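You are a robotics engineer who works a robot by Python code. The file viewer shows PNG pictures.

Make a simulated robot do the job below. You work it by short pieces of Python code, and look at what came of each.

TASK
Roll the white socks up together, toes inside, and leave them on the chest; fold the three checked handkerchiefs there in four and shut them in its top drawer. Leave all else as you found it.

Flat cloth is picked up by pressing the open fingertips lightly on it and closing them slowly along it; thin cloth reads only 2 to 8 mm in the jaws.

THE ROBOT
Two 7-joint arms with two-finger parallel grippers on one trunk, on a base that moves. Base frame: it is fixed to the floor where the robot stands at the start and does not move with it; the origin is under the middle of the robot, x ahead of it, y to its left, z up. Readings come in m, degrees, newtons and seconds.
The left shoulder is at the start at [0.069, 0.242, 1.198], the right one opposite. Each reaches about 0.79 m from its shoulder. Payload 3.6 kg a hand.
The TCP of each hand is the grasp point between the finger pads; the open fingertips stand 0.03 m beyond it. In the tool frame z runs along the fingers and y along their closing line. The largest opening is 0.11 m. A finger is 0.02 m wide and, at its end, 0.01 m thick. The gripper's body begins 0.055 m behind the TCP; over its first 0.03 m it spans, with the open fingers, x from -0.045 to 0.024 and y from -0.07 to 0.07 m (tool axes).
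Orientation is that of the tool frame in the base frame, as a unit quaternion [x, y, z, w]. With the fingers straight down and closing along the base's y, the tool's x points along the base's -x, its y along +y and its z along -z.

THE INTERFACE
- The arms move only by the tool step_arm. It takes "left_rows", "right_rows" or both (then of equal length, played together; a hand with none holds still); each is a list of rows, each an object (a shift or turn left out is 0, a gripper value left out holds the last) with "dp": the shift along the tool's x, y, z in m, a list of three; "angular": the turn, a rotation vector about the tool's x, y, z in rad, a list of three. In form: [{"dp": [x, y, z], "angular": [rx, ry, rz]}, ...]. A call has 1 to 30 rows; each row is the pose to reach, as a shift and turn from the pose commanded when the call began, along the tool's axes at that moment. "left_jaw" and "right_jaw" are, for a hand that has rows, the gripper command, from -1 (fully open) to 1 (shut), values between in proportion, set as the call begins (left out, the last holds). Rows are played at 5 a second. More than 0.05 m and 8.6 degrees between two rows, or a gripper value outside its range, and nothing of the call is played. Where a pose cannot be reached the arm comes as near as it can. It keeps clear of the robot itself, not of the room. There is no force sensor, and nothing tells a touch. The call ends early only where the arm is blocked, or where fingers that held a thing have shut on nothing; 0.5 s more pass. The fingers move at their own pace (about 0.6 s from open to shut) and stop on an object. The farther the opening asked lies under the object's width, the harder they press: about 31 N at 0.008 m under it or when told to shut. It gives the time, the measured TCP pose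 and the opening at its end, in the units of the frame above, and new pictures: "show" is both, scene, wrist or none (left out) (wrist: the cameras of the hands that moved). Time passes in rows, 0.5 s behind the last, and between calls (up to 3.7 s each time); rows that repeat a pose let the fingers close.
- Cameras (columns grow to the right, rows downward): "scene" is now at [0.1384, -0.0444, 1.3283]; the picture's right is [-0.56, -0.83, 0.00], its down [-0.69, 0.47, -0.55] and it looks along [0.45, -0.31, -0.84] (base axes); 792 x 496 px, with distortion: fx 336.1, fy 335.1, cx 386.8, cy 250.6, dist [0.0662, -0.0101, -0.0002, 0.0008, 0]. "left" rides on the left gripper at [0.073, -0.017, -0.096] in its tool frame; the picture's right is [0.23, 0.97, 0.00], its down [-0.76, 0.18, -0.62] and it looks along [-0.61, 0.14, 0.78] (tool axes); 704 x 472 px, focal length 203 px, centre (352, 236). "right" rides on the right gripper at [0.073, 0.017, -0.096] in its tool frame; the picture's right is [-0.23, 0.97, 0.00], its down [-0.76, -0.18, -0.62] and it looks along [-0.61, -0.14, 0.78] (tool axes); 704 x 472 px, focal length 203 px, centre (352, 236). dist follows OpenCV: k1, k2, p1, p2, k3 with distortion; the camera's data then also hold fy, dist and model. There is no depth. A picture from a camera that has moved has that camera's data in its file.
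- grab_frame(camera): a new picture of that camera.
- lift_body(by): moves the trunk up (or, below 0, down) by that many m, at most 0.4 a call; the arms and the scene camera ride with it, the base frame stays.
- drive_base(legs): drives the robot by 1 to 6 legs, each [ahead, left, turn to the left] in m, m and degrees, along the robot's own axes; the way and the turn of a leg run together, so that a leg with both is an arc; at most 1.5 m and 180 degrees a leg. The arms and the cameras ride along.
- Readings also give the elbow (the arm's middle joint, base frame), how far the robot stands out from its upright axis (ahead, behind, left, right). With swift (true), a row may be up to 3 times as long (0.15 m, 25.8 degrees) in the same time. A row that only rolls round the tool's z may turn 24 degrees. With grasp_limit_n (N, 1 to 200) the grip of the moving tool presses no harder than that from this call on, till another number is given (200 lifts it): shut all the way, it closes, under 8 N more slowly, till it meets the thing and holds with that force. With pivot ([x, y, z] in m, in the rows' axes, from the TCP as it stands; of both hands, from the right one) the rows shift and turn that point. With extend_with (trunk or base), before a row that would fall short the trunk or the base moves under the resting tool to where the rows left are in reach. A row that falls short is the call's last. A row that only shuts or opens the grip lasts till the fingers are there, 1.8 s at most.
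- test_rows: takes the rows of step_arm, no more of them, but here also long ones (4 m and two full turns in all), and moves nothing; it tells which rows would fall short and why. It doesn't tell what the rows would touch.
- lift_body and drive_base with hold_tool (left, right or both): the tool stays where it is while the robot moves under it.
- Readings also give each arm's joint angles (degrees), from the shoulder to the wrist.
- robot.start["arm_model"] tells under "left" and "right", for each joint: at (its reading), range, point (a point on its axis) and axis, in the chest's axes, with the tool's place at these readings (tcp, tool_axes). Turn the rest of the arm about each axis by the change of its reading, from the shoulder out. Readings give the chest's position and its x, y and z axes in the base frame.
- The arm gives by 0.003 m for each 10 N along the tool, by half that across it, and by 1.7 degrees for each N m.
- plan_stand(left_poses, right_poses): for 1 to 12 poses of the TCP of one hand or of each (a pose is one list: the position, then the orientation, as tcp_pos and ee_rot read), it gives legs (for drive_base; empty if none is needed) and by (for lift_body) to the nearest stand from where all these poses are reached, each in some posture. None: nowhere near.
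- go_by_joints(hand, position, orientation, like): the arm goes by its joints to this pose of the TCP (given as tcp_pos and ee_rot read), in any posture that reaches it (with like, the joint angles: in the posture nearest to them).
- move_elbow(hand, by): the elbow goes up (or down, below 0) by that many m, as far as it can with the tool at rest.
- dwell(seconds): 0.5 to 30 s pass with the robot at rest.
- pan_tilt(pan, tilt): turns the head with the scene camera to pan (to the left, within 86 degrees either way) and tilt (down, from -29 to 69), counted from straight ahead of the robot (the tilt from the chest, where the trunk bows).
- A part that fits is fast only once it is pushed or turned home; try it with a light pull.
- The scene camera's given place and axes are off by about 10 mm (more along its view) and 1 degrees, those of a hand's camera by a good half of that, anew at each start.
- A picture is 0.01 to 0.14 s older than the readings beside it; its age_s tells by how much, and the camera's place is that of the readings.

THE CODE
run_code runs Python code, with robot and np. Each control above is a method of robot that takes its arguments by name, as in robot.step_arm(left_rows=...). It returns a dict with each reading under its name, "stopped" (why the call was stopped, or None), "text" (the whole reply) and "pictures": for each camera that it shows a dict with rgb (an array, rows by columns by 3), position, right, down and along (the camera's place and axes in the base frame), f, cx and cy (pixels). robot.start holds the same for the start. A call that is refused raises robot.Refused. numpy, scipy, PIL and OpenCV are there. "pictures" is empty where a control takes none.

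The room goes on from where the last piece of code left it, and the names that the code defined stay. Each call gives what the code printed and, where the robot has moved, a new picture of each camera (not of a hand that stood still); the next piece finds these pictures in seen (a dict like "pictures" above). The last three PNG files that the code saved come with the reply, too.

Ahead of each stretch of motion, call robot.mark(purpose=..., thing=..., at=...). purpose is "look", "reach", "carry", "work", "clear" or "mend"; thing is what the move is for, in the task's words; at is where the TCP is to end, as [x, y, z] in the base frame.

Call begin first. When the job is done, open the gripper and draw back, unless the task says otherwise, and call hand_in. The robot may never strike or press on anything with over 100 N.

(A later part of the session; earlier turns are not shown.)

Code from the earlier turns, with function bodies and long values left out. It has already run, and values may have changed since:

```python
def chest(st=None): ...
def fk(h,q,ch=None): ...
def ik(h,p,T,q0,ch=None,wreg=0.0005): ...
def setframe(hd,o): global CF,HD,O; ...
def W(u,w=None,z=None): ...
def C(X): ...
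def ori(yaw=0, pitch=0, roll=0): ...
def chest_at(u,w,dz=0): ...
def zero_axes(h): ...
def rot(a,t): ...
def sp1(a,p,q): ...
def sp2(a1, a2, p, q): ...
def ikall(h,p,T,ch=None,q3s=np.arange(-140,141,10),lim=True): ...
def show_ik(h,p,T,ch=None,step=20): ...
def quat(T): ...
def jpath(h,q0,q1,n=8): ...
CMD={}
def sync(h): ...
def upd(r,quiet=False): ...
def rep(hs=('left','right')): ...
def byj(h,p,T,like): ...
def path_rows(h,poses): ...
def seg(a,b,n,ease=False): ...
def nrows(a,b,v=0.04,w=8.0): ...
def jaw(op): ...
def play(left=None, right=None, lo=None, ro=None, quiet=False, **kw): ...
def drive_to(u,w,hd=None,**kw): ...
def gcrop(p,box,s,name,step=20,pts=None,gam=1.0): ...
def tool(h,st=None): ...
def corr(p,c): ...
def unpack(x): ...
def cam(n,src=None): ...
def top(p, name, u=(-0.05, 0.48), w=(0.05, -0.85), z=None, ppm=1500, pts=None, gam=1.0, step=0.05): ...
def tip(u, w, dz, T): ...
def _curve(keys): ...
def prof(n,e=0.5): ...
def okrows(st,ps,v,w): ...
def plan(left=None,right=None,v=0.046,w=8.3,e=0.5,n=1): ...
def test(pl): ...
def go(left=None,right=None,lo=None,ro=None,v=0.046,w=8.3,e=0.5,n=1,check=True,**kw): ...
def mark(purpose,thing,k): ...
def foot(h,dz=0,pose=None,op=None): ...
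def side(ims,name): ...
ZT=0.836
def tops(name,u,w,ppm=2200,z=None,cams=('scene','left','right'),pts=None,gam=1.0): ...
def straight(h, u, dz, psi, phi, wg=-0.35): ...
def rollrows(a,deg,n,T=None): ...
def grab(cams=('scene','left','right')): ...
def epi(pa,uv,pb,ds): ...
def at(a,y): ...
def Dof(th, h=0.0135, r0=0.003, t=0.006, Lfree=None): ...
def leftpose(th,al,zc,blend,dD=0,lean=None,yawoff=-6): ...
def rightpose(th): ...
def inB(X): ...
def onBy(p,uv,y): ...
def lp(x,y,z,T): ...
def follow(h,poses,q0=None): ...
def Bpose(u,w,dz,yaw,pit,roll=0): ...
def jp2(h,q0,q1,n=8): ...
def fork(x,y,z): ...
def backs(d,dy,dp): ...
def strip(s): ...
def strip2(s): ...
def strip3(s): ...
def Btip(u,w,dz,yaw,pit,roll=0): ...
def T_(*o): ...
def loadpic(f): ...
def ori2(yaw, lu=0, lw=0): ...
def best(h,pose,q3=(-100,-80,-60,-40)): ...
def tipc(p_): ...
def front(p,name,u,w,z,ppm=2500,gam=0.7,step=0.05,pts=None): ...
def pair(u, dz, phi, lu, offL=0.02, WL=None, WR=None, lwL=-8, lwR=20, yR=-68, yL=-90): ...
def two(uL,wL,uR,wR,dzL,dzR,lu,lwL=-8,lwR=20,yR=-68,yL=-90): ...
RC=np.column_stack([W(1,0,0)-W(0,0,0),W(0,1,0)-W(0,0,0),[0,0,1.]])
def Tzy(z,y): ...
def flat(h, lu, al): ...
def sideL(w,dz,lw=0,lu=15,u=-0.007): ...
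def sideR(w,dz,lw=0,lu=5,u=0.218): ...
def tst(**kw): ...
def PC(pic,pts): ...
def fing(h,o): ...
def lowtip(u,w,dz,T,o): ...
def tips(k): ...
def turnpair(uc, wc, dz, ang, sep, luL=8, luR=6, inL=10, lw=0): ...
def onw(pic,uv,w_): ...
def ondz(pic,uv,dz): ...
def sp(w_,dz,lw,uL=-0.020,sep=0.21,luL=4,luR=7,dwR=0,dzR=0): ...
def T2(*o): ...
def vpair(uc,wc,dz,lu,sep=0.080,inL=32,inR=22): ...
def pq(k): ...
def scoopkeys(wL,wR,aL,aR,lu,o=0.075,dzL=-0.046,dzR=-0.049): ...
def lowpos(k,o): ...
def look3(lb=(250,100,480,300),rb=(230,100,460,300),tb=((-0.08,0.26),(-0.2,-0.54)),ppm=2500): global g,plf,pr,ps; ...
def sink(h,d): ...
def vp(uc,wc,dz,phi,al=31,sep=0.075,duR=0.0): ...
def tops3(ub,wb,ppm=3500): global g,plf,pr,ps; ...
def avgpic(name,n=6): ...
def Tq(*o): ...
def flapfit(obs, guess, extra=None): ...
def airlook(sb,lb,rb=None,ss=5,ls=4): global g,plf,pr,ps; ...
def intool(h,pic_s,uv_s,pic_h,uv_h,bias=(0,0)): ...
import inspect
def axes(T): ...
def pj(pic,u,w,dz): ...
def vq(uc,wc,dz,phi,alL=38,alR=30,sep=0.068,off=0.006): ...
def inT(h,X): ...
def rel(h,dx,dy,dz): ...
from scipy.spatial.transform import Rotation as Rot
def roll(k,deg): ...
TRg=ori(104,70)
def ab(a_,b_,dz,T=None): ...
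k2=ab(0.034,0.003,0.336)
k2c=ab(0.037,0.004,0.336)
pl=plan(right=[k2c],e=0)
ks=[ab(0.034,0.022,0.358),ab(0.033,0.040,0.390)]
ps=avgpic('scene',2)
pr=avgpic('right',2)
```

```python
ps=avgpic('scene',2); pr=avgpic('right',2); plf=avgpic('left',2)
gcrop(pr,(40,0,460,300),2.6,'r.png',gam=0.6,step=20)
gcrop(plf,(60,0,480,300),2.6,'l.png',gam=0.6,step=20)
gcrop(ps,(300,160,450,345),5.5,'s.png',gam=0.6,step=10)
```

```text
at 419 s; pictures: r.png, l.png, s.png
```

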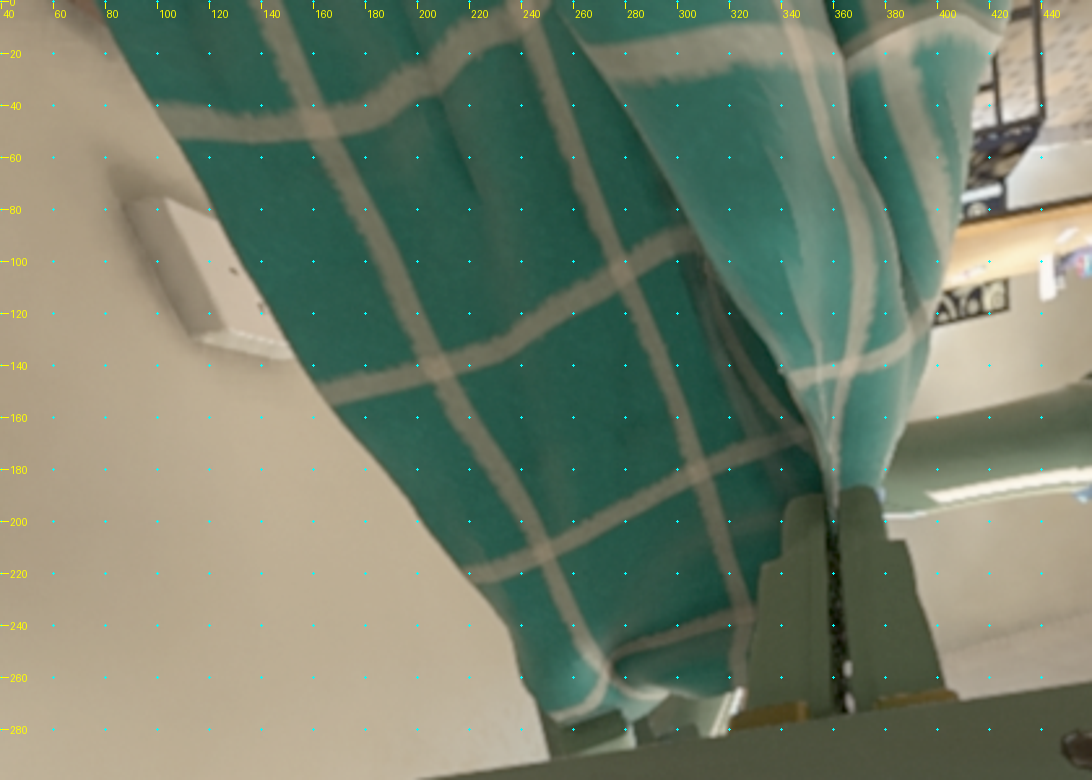

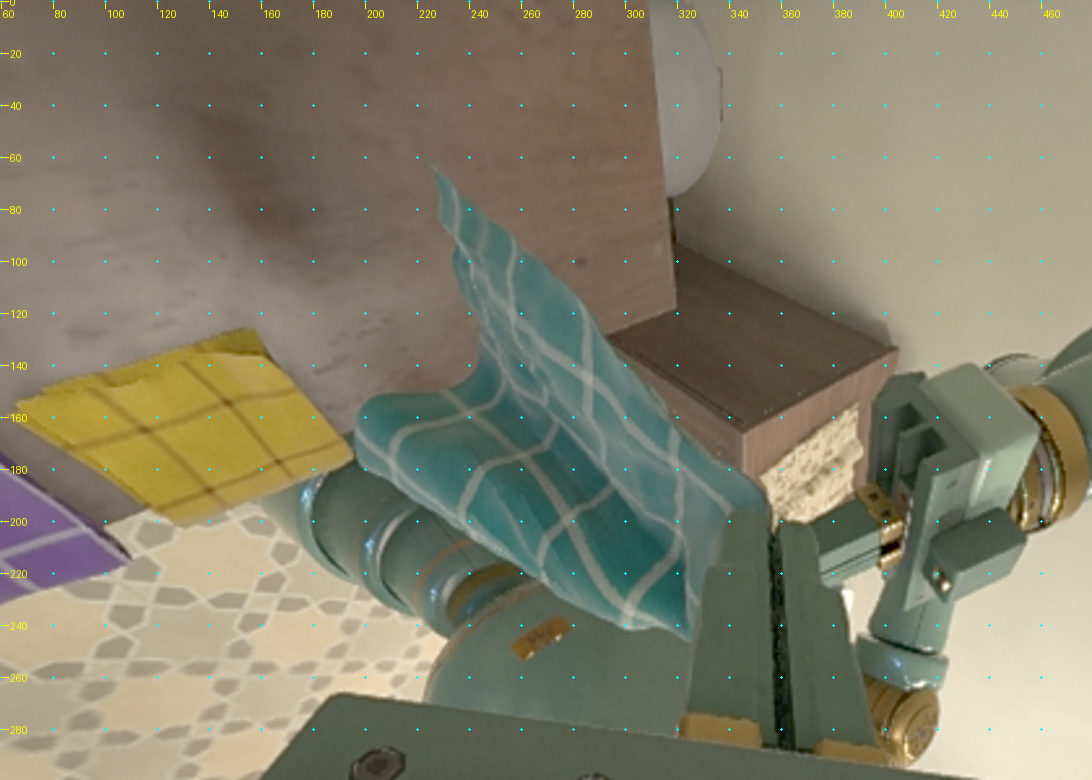

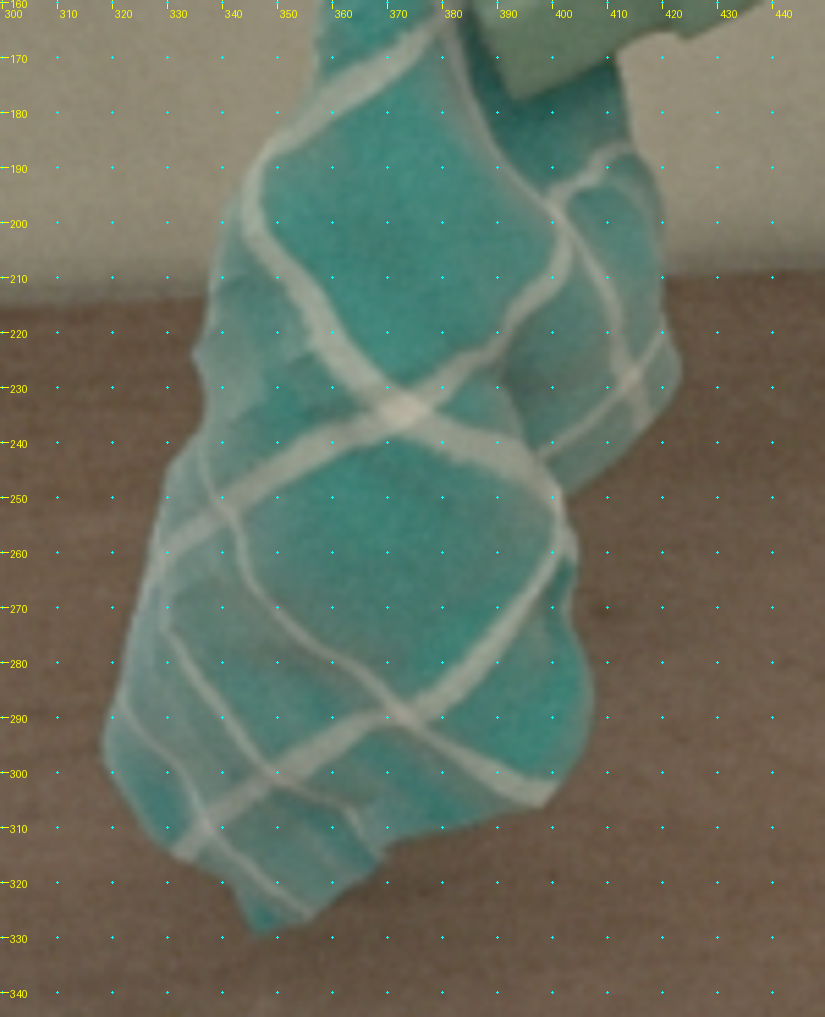

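```python
pL,TLc=CMD['left']
Ew=pL+0.03*TLc[:,2]-0.02*TLc[:,2]-0.01*TLc[:,0]
E=C(Ew)-np.array([0,0,ZT]); print(E)
dd=np.array([-0.48,-0.36,-0.80]); dd/=np.linalg.norm(dd)
zz=RC.T@TRg[:,2]; zz=zz-zz.dot(dd)*dd; zz/=np.linalg.norm(zz)
Ts=RC@np.column_stack([dd,np.cross(zz,dd),zz]); print(axes(Ts))
def onhem(s,dep=0.017):
    q=E+s*dd+dep*zz; return tip(q[0],q[1],q[2],Ts)
print(tips(onhem(0.11)),tips(onhem(0.222)))
print(tst(right=[onhem(0.11),onhem(0.222)],v=0.015))
mark('reach','teal handkerchief: slide along the hem to the corner',onhem(0.222))
go(right=[onhem(0.108)],v=0.015,ro=0,grasp_limit_n=2)
ps=avgpic('scene',2); gcrop(ps,(320,60,470,300),4.2,'s.png',gam=0.6,step=10)
go(right=[onhem(0.124)],v=0.005)
ps=avgpic('scene',2); pr=avgpic('right',2); gcrop(ps,(320,60,470,300),4.2,'s2.png',gam=0.6,step=10)
gcrop(pr,(240,0,440,285),3.6,'r.png',gam=0.6,step=10)
rep()
```

```text
[ 0.1657 -0.4937  0.4447]
('x', array([-0.48, -0.36, -0.8 ]), 'y', array([-0.85, -0.02,  0.52]), 'z', array([-0.2 ,  0.93, -0.3 ]))
[ 0.1095 -0.5174  0.3516] [ 0.0557 -0.5578  0.262 ]
every row is in reach
right err [ 0.0001 -0.0013 -0.0002] deg 0.3
right C [ 0.1166 -0.546   1.198 ] z [-0.2   0.93 -0.3 ] y [-0.85 -0.01  0.52] open 0.002 q [ 68  39 -53 100 149 -75   0]
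t 420.9 chest [0.1003, -0.4492, 1.261]
right err [ 0.0007 -0.0011  0.0001] deg 0.2
right C [ 0.1095 -0.5516  1.1855] z [-0.2   0.93 -0.3 ] y [-0.85 -0.02  0.52] open 0.002 q [ 66  41 -52 102 149 -75  -2]
t 422.3 chest [0.1002, -0.4492, 1.261]
left C [ 0.1775 -0.491   1.2871] z [-0.25 -0.66 -0.71] y [-0.19 -0.68  0.7 ] open 0.0018 q [  87    4  -32   63  148 -142  -79]
right C [ 0.1095 -0.5516  1.1855] z [-0.2   0.93 -0.3 ] y [-0.85 -0.02  0.52] open 0.002 q [ 66  41 -52 102 149 -75  -2]
t 422.3 chest [0.1002, -0.4492, 1.261]
at 423 s; pictures: scene, right, s.png, s2.png, r.png
```

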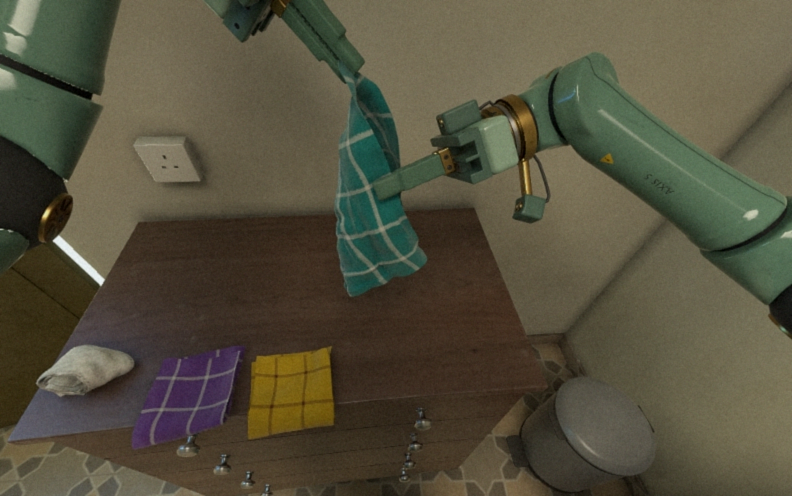

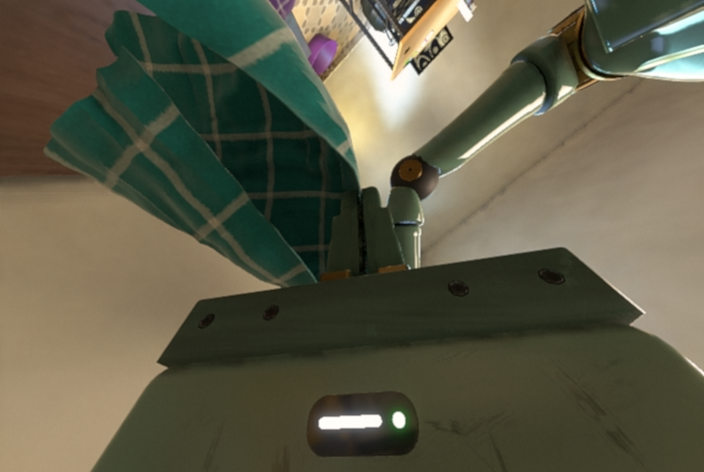

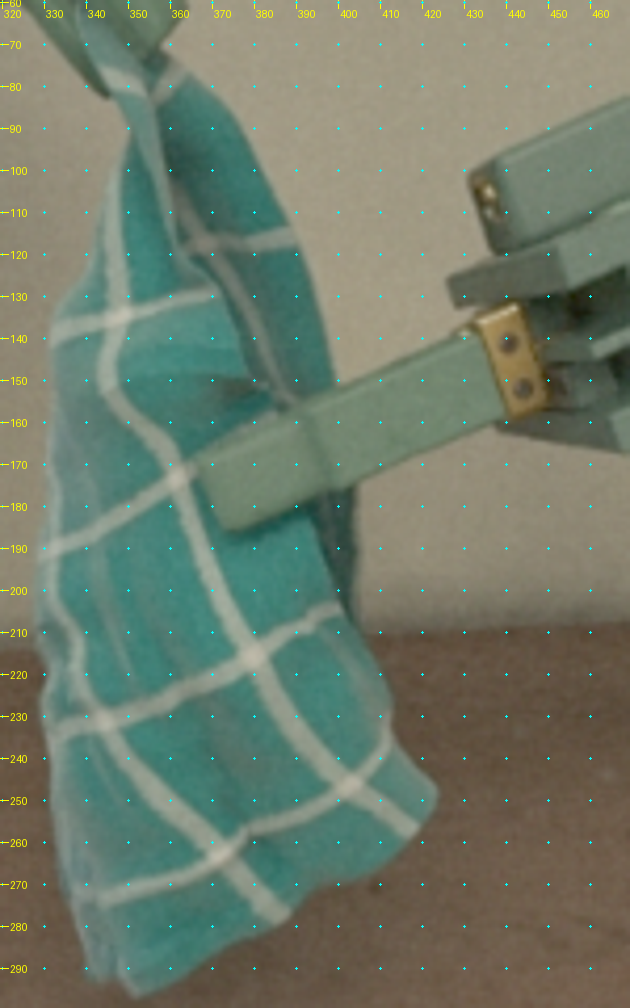

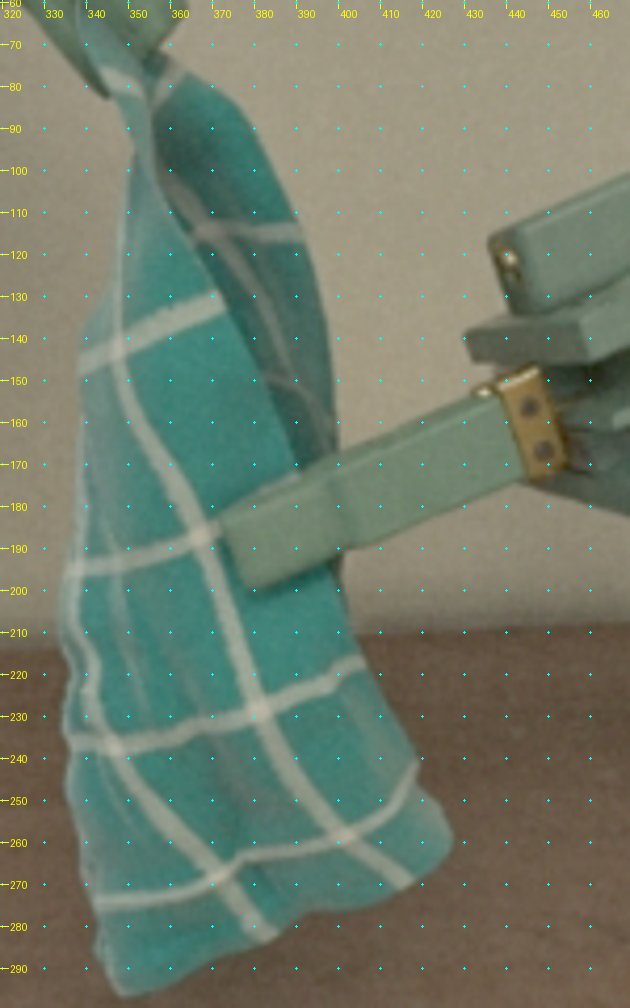

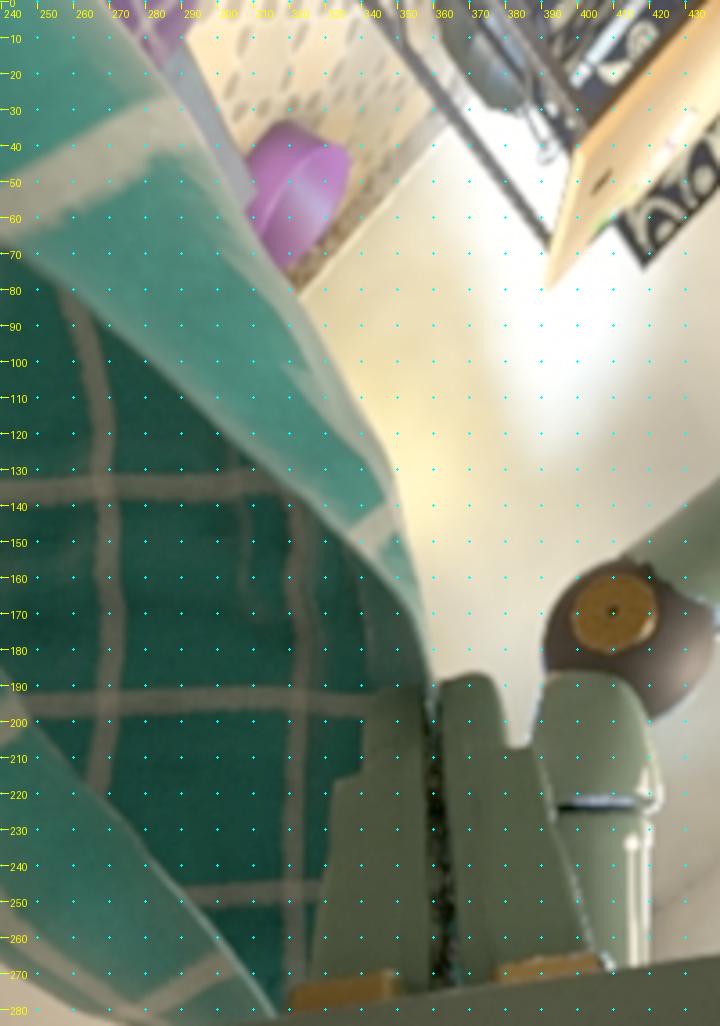

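```python
go(right=[onhem(0.137)],v=0.005)
rep()
ps=avgpic('scene',2); gcrop(ps,(320,60,470,300),4.2,'s2.png',gam=0.6,step=10)
```

```text
right err [ 0.0009 -0.001   0.0016] deg 0.4
right C [ 0.1035 -0.5562  1.1766] z [-0.2   0.94 -0.29] y [-0.85 -0.02  0.52] open 0.002 q [ 64  42 -52 103 149 -74  -3]
t 425.5 chest [0.1002, -0.4491, 1.261]
left C [ 0.1771 -0.4917  1.2857] z [-0.25 -0.65 -0.71] y [-0.2  -0.69  0.7 ] open 0.0018 q [  87    4  -32   64  148 -142  -79]
right C [ 0.1035 -0.5562  1.1766] z [-0.2   0.94 -0.29] y [-0.85 -0.02  0.52] open 0.002 q [ 64  42 -52 103 149 -74  -3]
t 425.5 chest [0.1002, -0.4491, 1.261]
at 426 s; pictures: scene, right, s2.png
```

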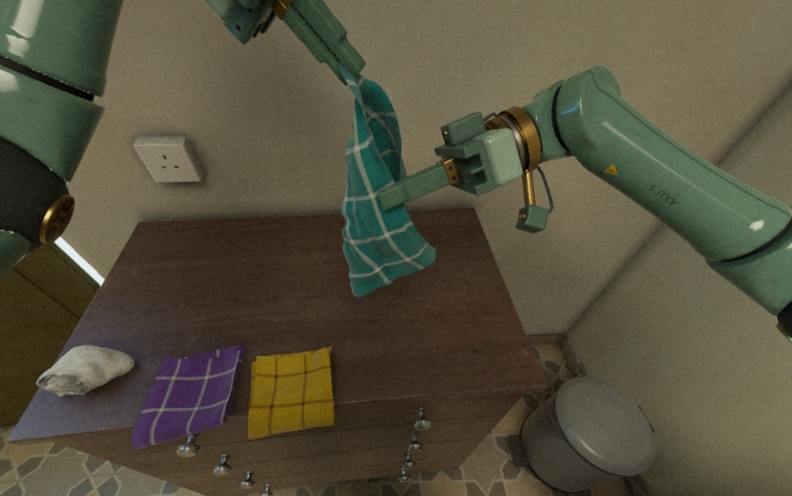

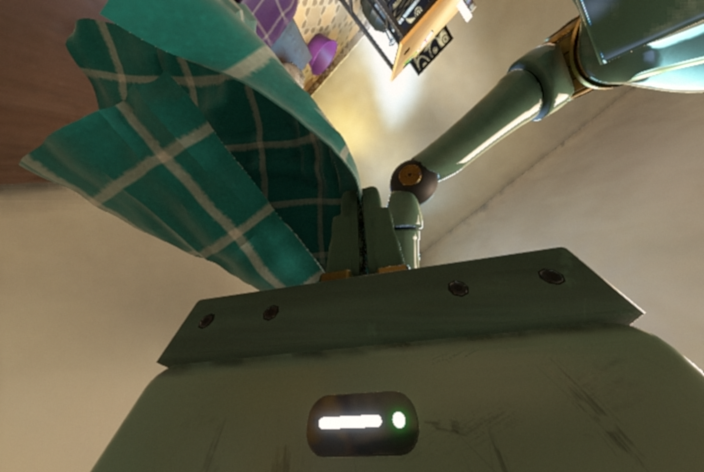

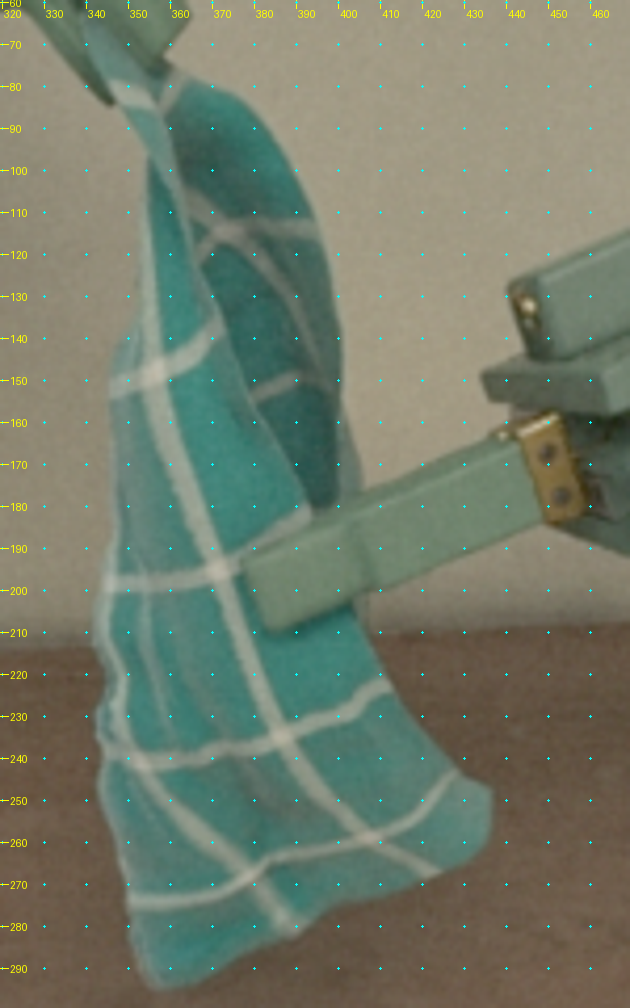

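```python
go(right=[onhem(0.145)],v=0.004,ro=0,grasp_limit_n=1)
rep()
ps=avgpic('scene',2); gcrop(ps,(320,60,470,300),4.2,'s2.png',gam=0.6,step=10)
```

```text
right err [ 0.0013 -0.0007  0.0017] deg 0.4
right C [ 0.1    -0.5587  1.1703] z [-0.2   0.93 -0.29] y [-0.85 -0.02  0.52] open 0.002 q [ 64  43 -53 104 149 -73  -4]
t 429.8 chest [0.1005, -0.4491, 1.2591]
left C [ 0.1771 -0.4915  1.2861] z [-0.25 -0.66 -0.71] y [-0.2  -0.69  0.7 ] open 0.0018 q [  87    4  -32   64  148 -142  -79]
right C [ 0.1    -0.5587  1.1703] z [-0.2   0.93 -0.29] y [-0.85 -0.02  0.52] open 0.002 q [ 64  43 -53 104 149 -73  -4]
t 429.8 chest [0.1005, -0.4491, 1.2591]
at 430 s; pictures: scene, right, s2.png
```

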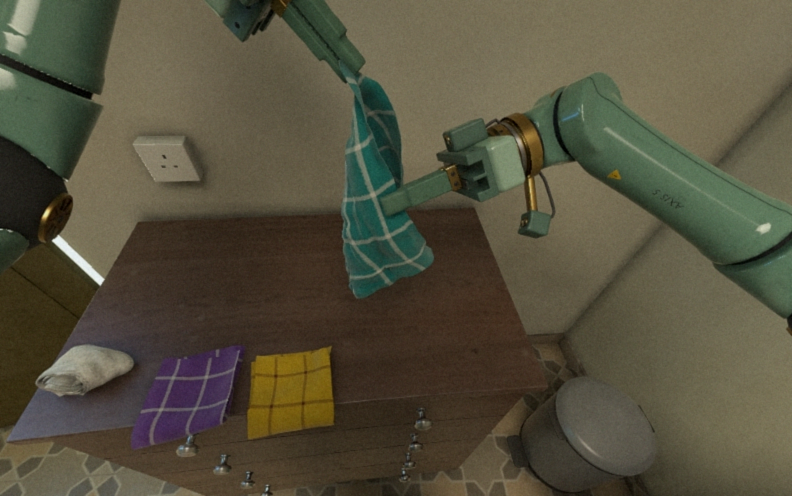

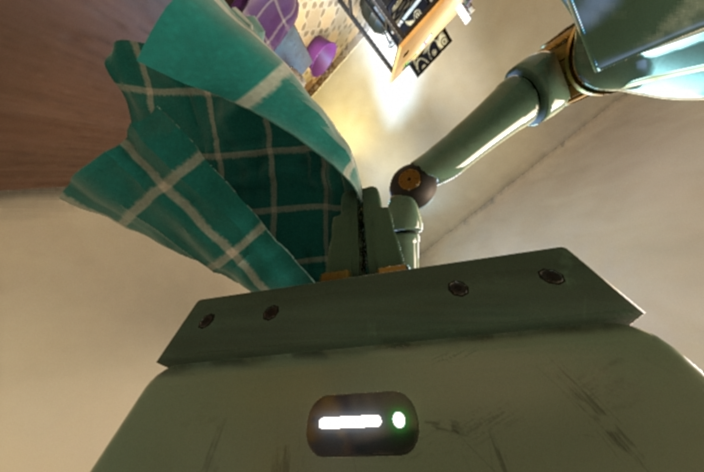

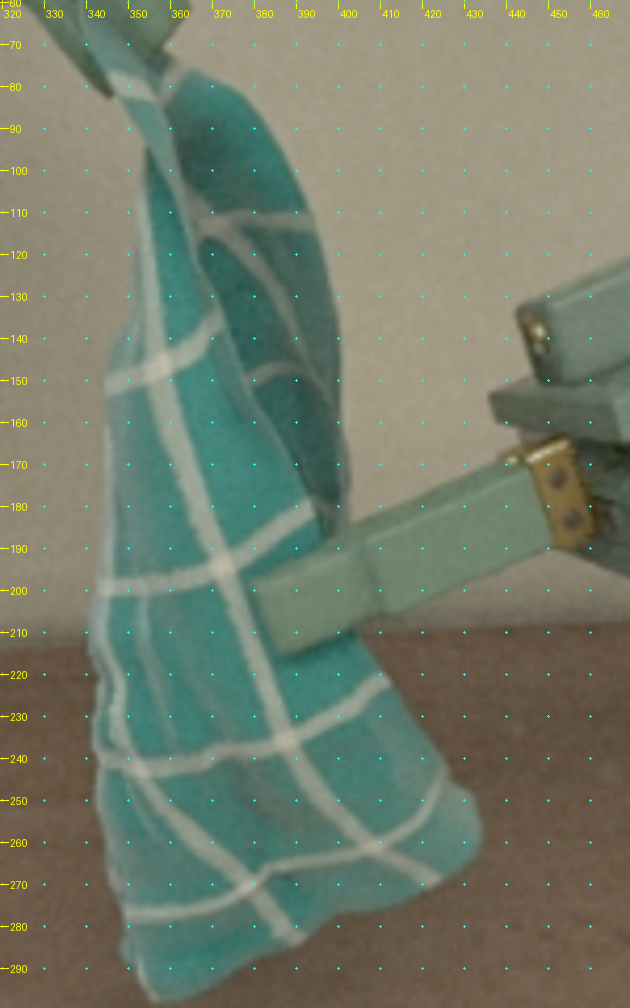

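```python
go(right=[onhem(0.195)],v=0.009)
ps=avgpic('scene',2); pr=avgpic('right',2); gcrop(ps,(330,150,480,320),6,'s2.png',gam=0.6,step=10)
gcrop(pr,(200,40,440,285),3.6,'r.png',gam=0.6,step=10)
```

```text
right err [ 0.001  -0.0004  0.001 ] deg 0.4
right C [ 0.0757 -0.5764  1.1296] z [-0.2   0.94 -0.29] y [-0.85 -0.02  0.52] open 0.002 q [ 56  48 -52 109 148 -71 -10]
t 432.6 chest [0.1004, -0.4493, 1.2591]
at 433 s; pictures: scene, right, s2.png, r.png
```

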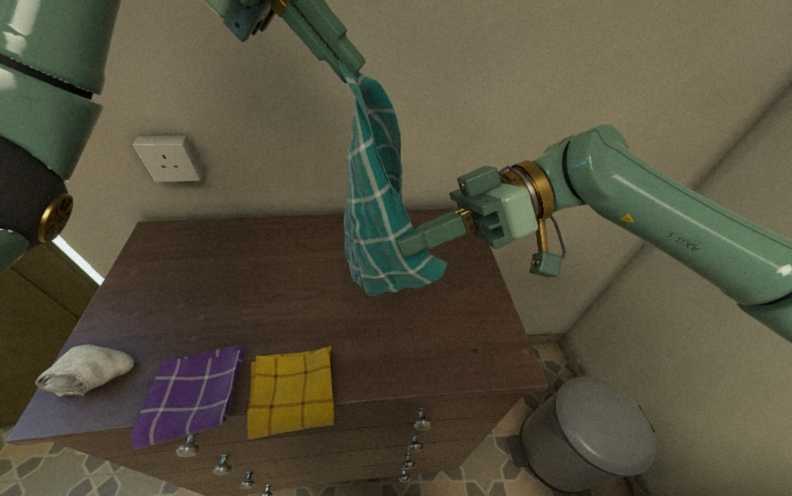

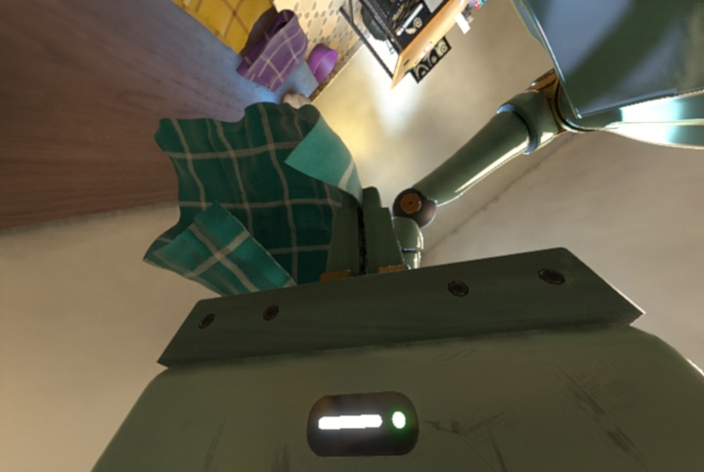

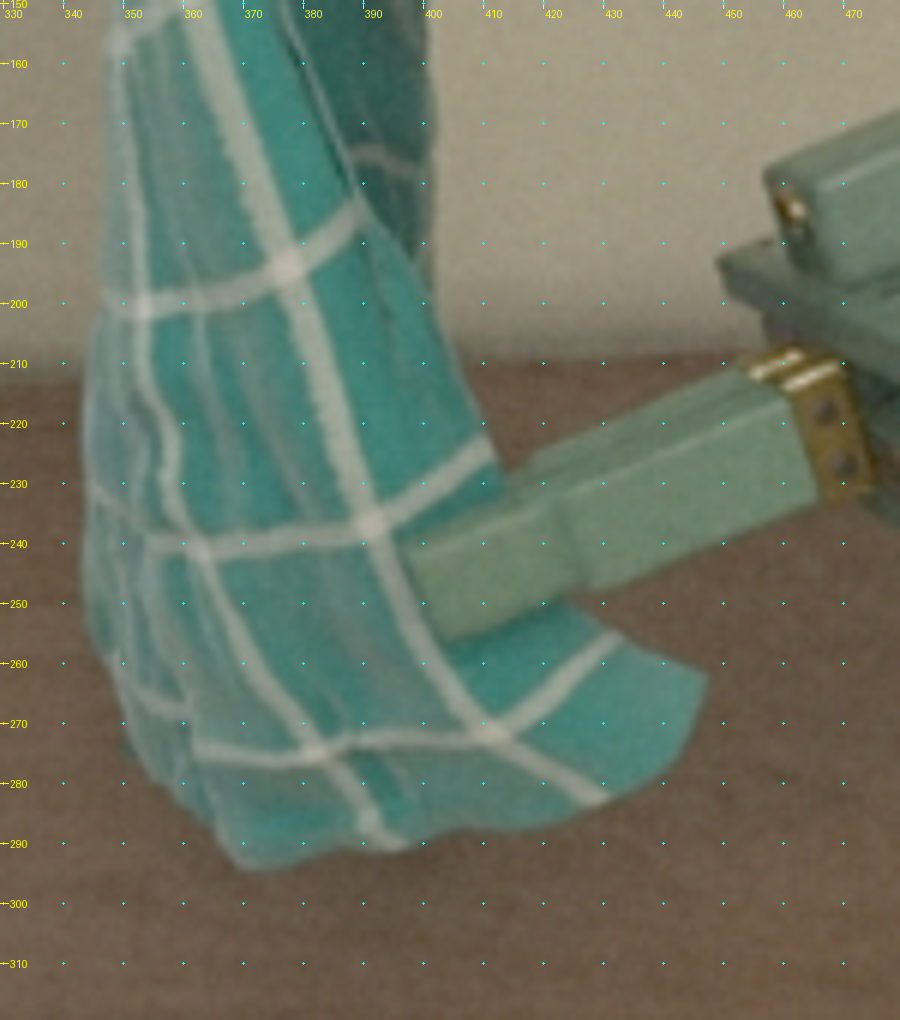

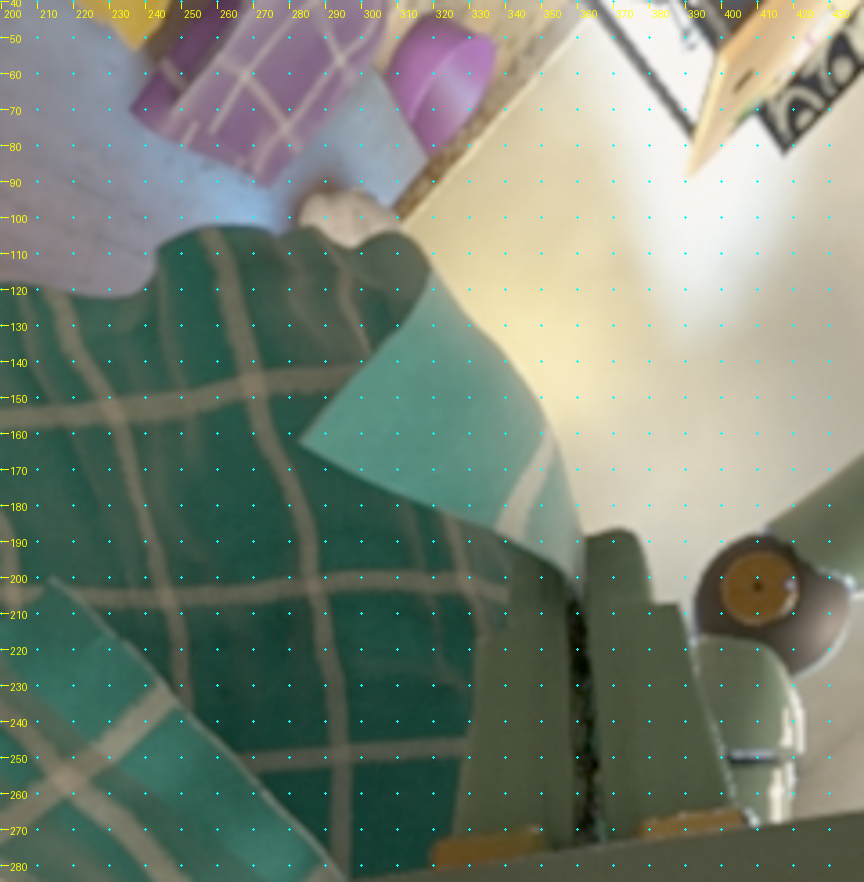

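```python
go(right=[onhem(0.238)],v=0.009)
ps=avgpic('scene',2); pr=avgpic('right',2); gcrop(ps,(350,190,490,330),7,'s2.png',gam=0.6,step=10)
gcrop(pr,(280,120,420,285),6,'r.png',gam=0.6,step=10)
```

```text
right err [ 0.0006 -0.0007  0.001 ] deg 0.4
right C [ 0.0547 -0.5922  1.0952] z [-0.2   0.94 -0.29] y [-0.85 -0.02  0.52] open 0.002 q [ 48  52 -50 112 148 -70 -16]
t 435.0 chest [0.1004, -0.4493, 1.2591]
at 435 s; pictures: scene, right, s2.png, r.png
```

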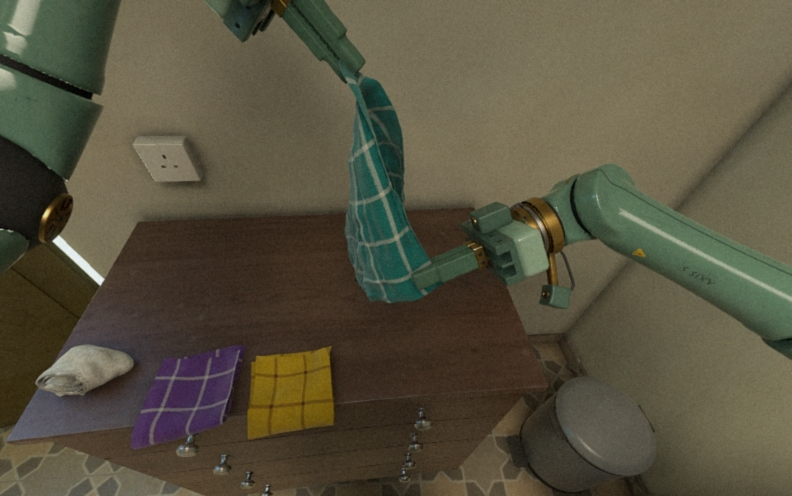

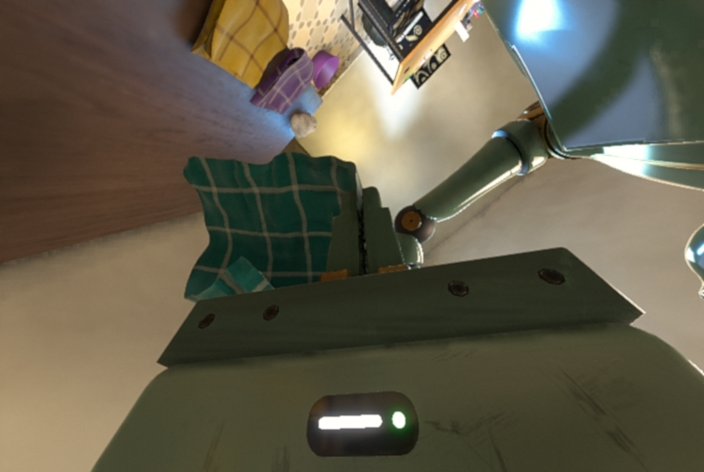

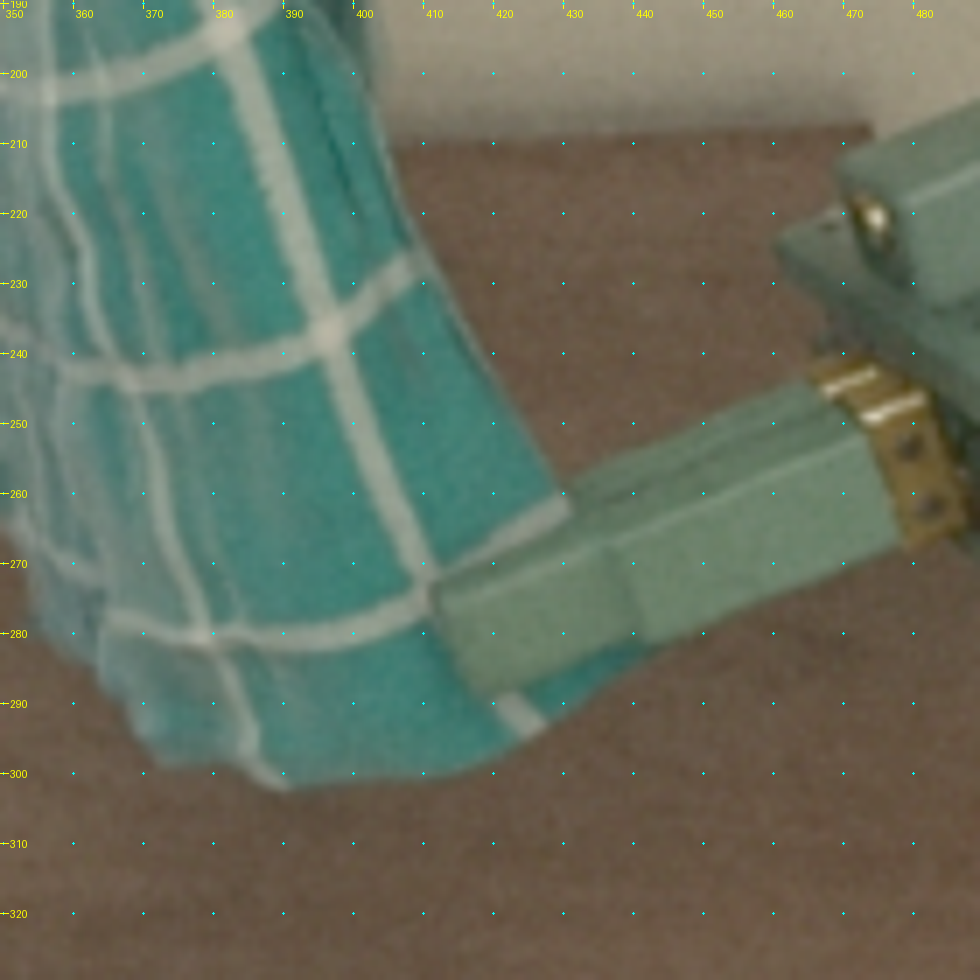

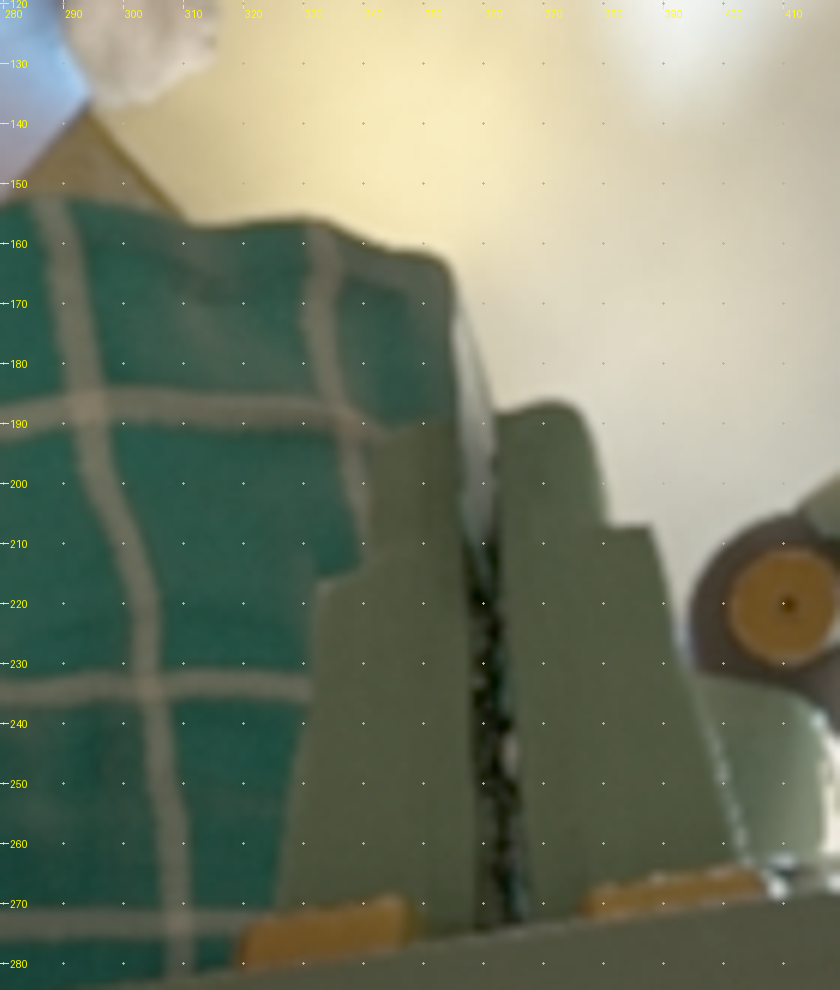

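```python
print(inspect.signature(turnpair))
for ang in (-98,-50,0):
    k=turnpair(0.1,-0.5,0.33,ang,0.228,0,10,25)
    print(ang,[ (tips(x),axes(x[1])) for x in k])
k=sp(-0.485,0.29,0,uL=-0.018,sep=0.228,luL=0,luR=6,dzR=-0.009); print([ (tips(x),axes(x[1])) for x in k])
```

```text
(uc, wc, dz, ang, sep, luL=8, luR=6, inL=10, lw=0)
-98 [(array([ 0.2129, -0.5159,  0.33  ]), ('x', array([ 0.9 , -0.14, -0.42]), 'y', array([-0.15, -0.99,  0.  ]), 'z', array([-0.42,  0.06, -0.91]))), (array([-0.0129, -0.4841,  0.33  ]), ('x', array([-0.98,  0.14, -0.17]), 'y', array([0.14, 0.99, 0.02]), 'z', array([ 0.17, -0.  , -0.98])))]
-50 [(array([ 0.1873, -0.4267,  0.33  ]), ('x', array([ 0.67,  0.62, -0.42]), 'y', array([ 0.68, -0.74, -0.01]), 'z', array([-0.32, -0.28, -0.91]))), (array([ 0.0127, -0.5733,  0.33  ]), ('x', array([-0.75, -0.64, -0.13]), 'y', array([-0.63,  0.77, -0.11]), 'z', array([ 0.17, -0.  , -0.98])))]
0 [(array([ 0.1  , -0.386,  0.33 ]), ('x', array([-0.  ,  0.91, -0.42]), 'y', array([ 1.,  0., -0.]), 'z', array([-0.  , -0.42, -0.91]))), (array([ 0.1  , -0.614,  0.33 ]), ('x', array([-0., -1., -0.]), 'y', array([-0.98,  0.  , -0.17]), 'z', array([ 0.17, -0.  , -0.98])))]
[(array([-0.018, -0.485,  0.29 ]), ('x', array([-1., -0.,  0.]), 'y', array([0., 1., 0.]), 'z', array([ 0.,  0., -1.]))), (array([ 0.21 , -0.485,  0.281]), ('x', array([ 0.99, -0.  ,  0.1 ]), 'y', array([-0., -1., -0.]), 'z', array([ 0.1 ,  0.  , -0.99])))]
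at 435 s; pictures: none, as the robot has not moved
```

```python
def hemlen(kl,kr):
    a_=kl[0]+0.03*kl[1][:,2]-0.02*kl[1][:,2]-0.01*kl[1][:,0]; b_=kr[0]+0.03*kr[1][:,2]-0.029*kr[1][:,2]-0.01*kr[1][:,0]
    return np.linalg.norm(a_-b_)
print('now',hemlen(CMD['left'],CMD['right']))
from scipy.spatial.transform import Slerp
def slT(Ta,Tb,f): return Slerp([0,1],Rot.from_matrix([Ta,Tb]))(f).as_matrix()
TR2=ori2(84,8,14)
K0=(CMD['left'],onhem(0.228))
K1=(tip(0.155,-0.47,0.40,ori2(-163,-10,-34)), tip(0.066,-0.605,0.278,slT(Ts,TR2,0.5)))
K2=(tip(0.125,-0.41,0.355,ori2(-112,0,-27)), tip(0.096,-0.615,0.318,TR2))
def tp2(uc,wc,dz,ang,sep,luR,inL):
    kl,kr=turnpair(uc,wc,dz,ang,sep,0,luR,inL); return kl,(kr[0]+np.array([0,0,-0.008]),kr[1])
K3=tp2(0.10,-0.50,0.325,22,0.216,10,22)
K4=tp2(0.10,-0.49,0.305,58,0.226,9,9)
kwT=dict(uL=-0.018,sep=0.235,luL=0,luR=7)
K5=sp(-0.485,0.29,0,dzR=-0.008,**kwT)
plA=plan(left=[K0[0],K1[0],K2[0]],right=[K0[1],K1[1],K2[1]],v=0.03)
print([round(hemlen(a_,b_),3) for a_,b_ in zip(plA['left'],plA['right'])]); print(test(plA))
print([round(hemlen(*k),3) for k in (K2,K3,K4,K5)])
```

```text
now 0.22831557108528536
[np.float64(0.216), np.float64(0.211), np.float64(0.207), np.float64(0.205), np.float64(0.207), np.float64(0.209), np.float64(0.208), np.float64(0.206), np.float64(0.204), np.float64(0.204), np.float64(0.204), np.float64(0.205), np.float64(0.207)]
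every row is in reach
[np.float64(0.207), np.float64(0.202), np.float64(0.206), np.float64(0.212)]
at 436 s; pictures: scene
```

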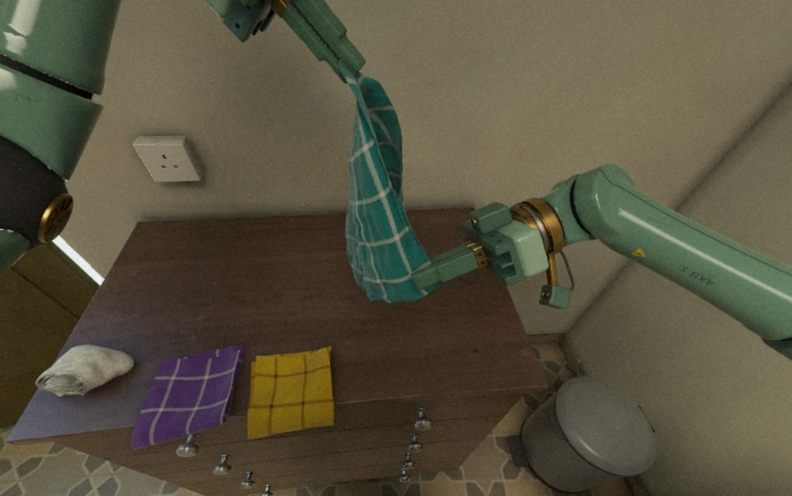

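```python
mark('work','teal handkerchief: spread by two corners',K2[0])
play(plA['left'],plA['right'],ro=0,grasp_limit_n=25)
ps=avgpic('scene',2); gcrop(ps,(220,60,520,360),3.3,'s.png',gam=0.6,step=20)
pl=plan(left=[K3[0],K4[0],K5[0]],right=[K3[1],K4[1],K5[1]],v=0.03)
print([round(float(hemlen(a_,b_)),3) for a_,b_ in zip(pl['left'],pl['right'])]); print(test(pl))
```

```text
left err [-0.0007 -0.0009  0.0001] deg 0.2
right err [-0.0002 -0.0009 -0.0004] deg 0.2
left C [ 0.1243 -0.3973  1.2178] z [ 0.   -0.45 -0.89] y [ 0.93 -0.33  0.17] open 0.0018 q [  88   34  -56  102  140 -117   -4]
right C [ 0.0917 -0.6231  1.1824] z [ 0.14  0.24 -0.96] y [-0.99  0.11 -0.11] open 0.0018 q [  97   43  -71  117  132 -112   26]
t 439.2 chest [0.1, -0.4492, 1.261]
[0.207, 0.206, 0.205, 0.204, 0.202, 0.201, 0.201, 0.2, 0.2, 0.201, 0.203, 0.205, 0.207, 0.207, 0.208, 0.209, 0.21, 0.212]
every row is in reach
at 440 s; pictures: scene, right, left, s.png
```

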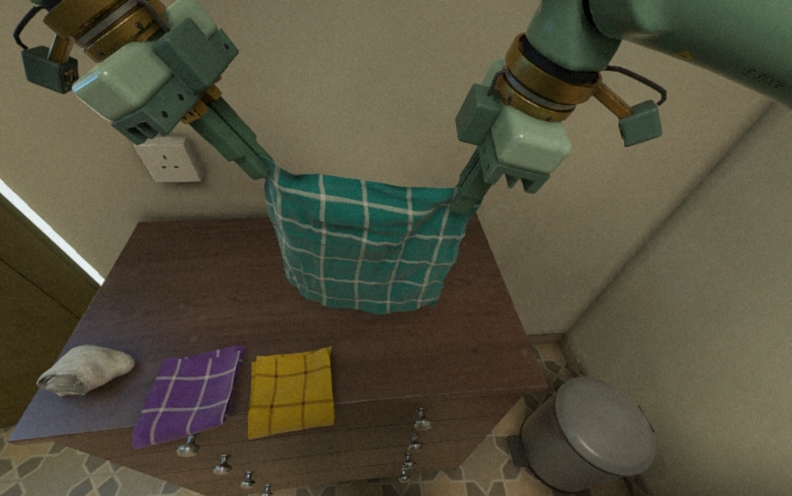

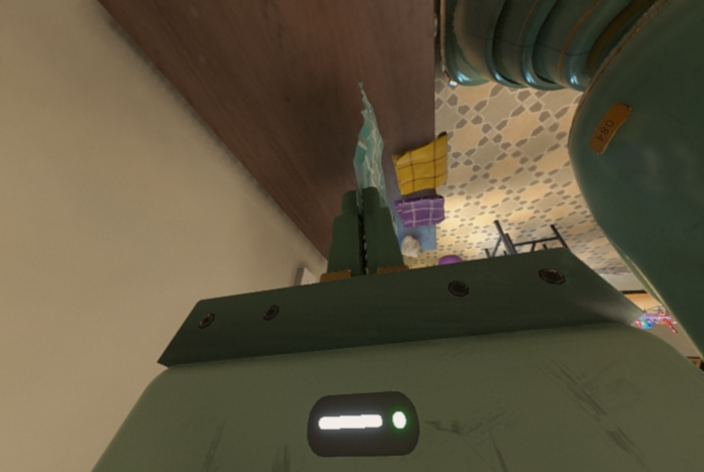

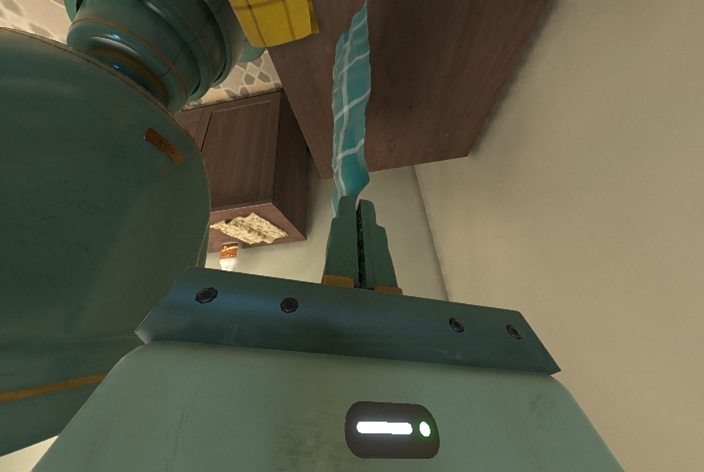

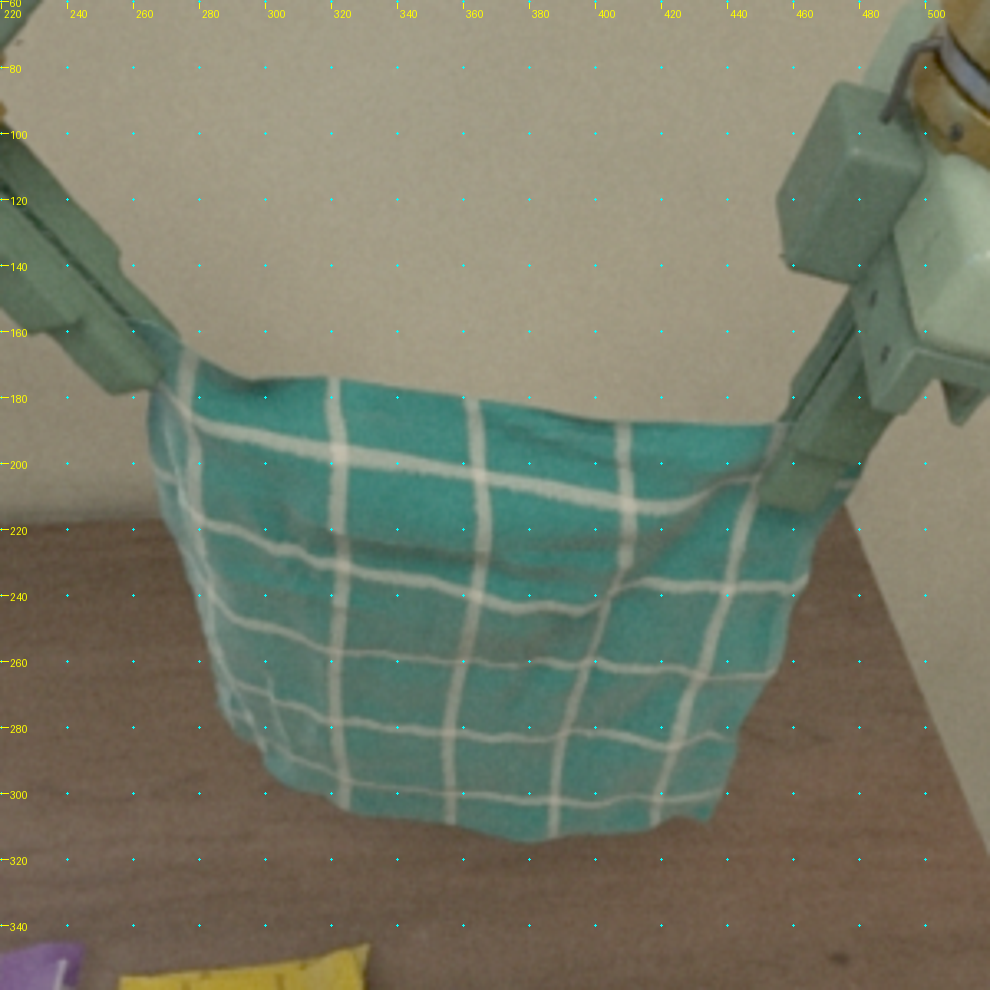

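```python
kwT=dict(uL=-0.022,sep=0.240,luL=0,luR=8)
K5=sp(-0.485,0.29,0,dzR=-0.008,**kwT); print(hemlen(*K5))
mark('carry','teal handkerchief',K5[0])
go(left=[K3[0],K4[0],K5[0]],right=[K3[1],K4[1],K5[1]],v=0.03)
```

```text
0.2160623505145746
left err [ 0.0044  0.     -0.0002] deg 1.3
right err [-0.0025  0.0006 -0.0009] deg 0.7
left C [-0.0176 -0.485   1.1558] z [ 0.02  0.   -1.  ] y [-0.  1.  0.] open 0.0018 q [120  14 -95 118 140 -96 130]
right C [ 0.2114 -0.4844  1.1468] z [ 0.13  0.01 -0.99] y [ 0.   -1.   -0.01] open 0.0018 q [  88    0  -62   68  118 -139  -67]
t 443.9 chest [0.1005, -0.449, 1.26]
at 444 s; pictures: scene, right, left
```

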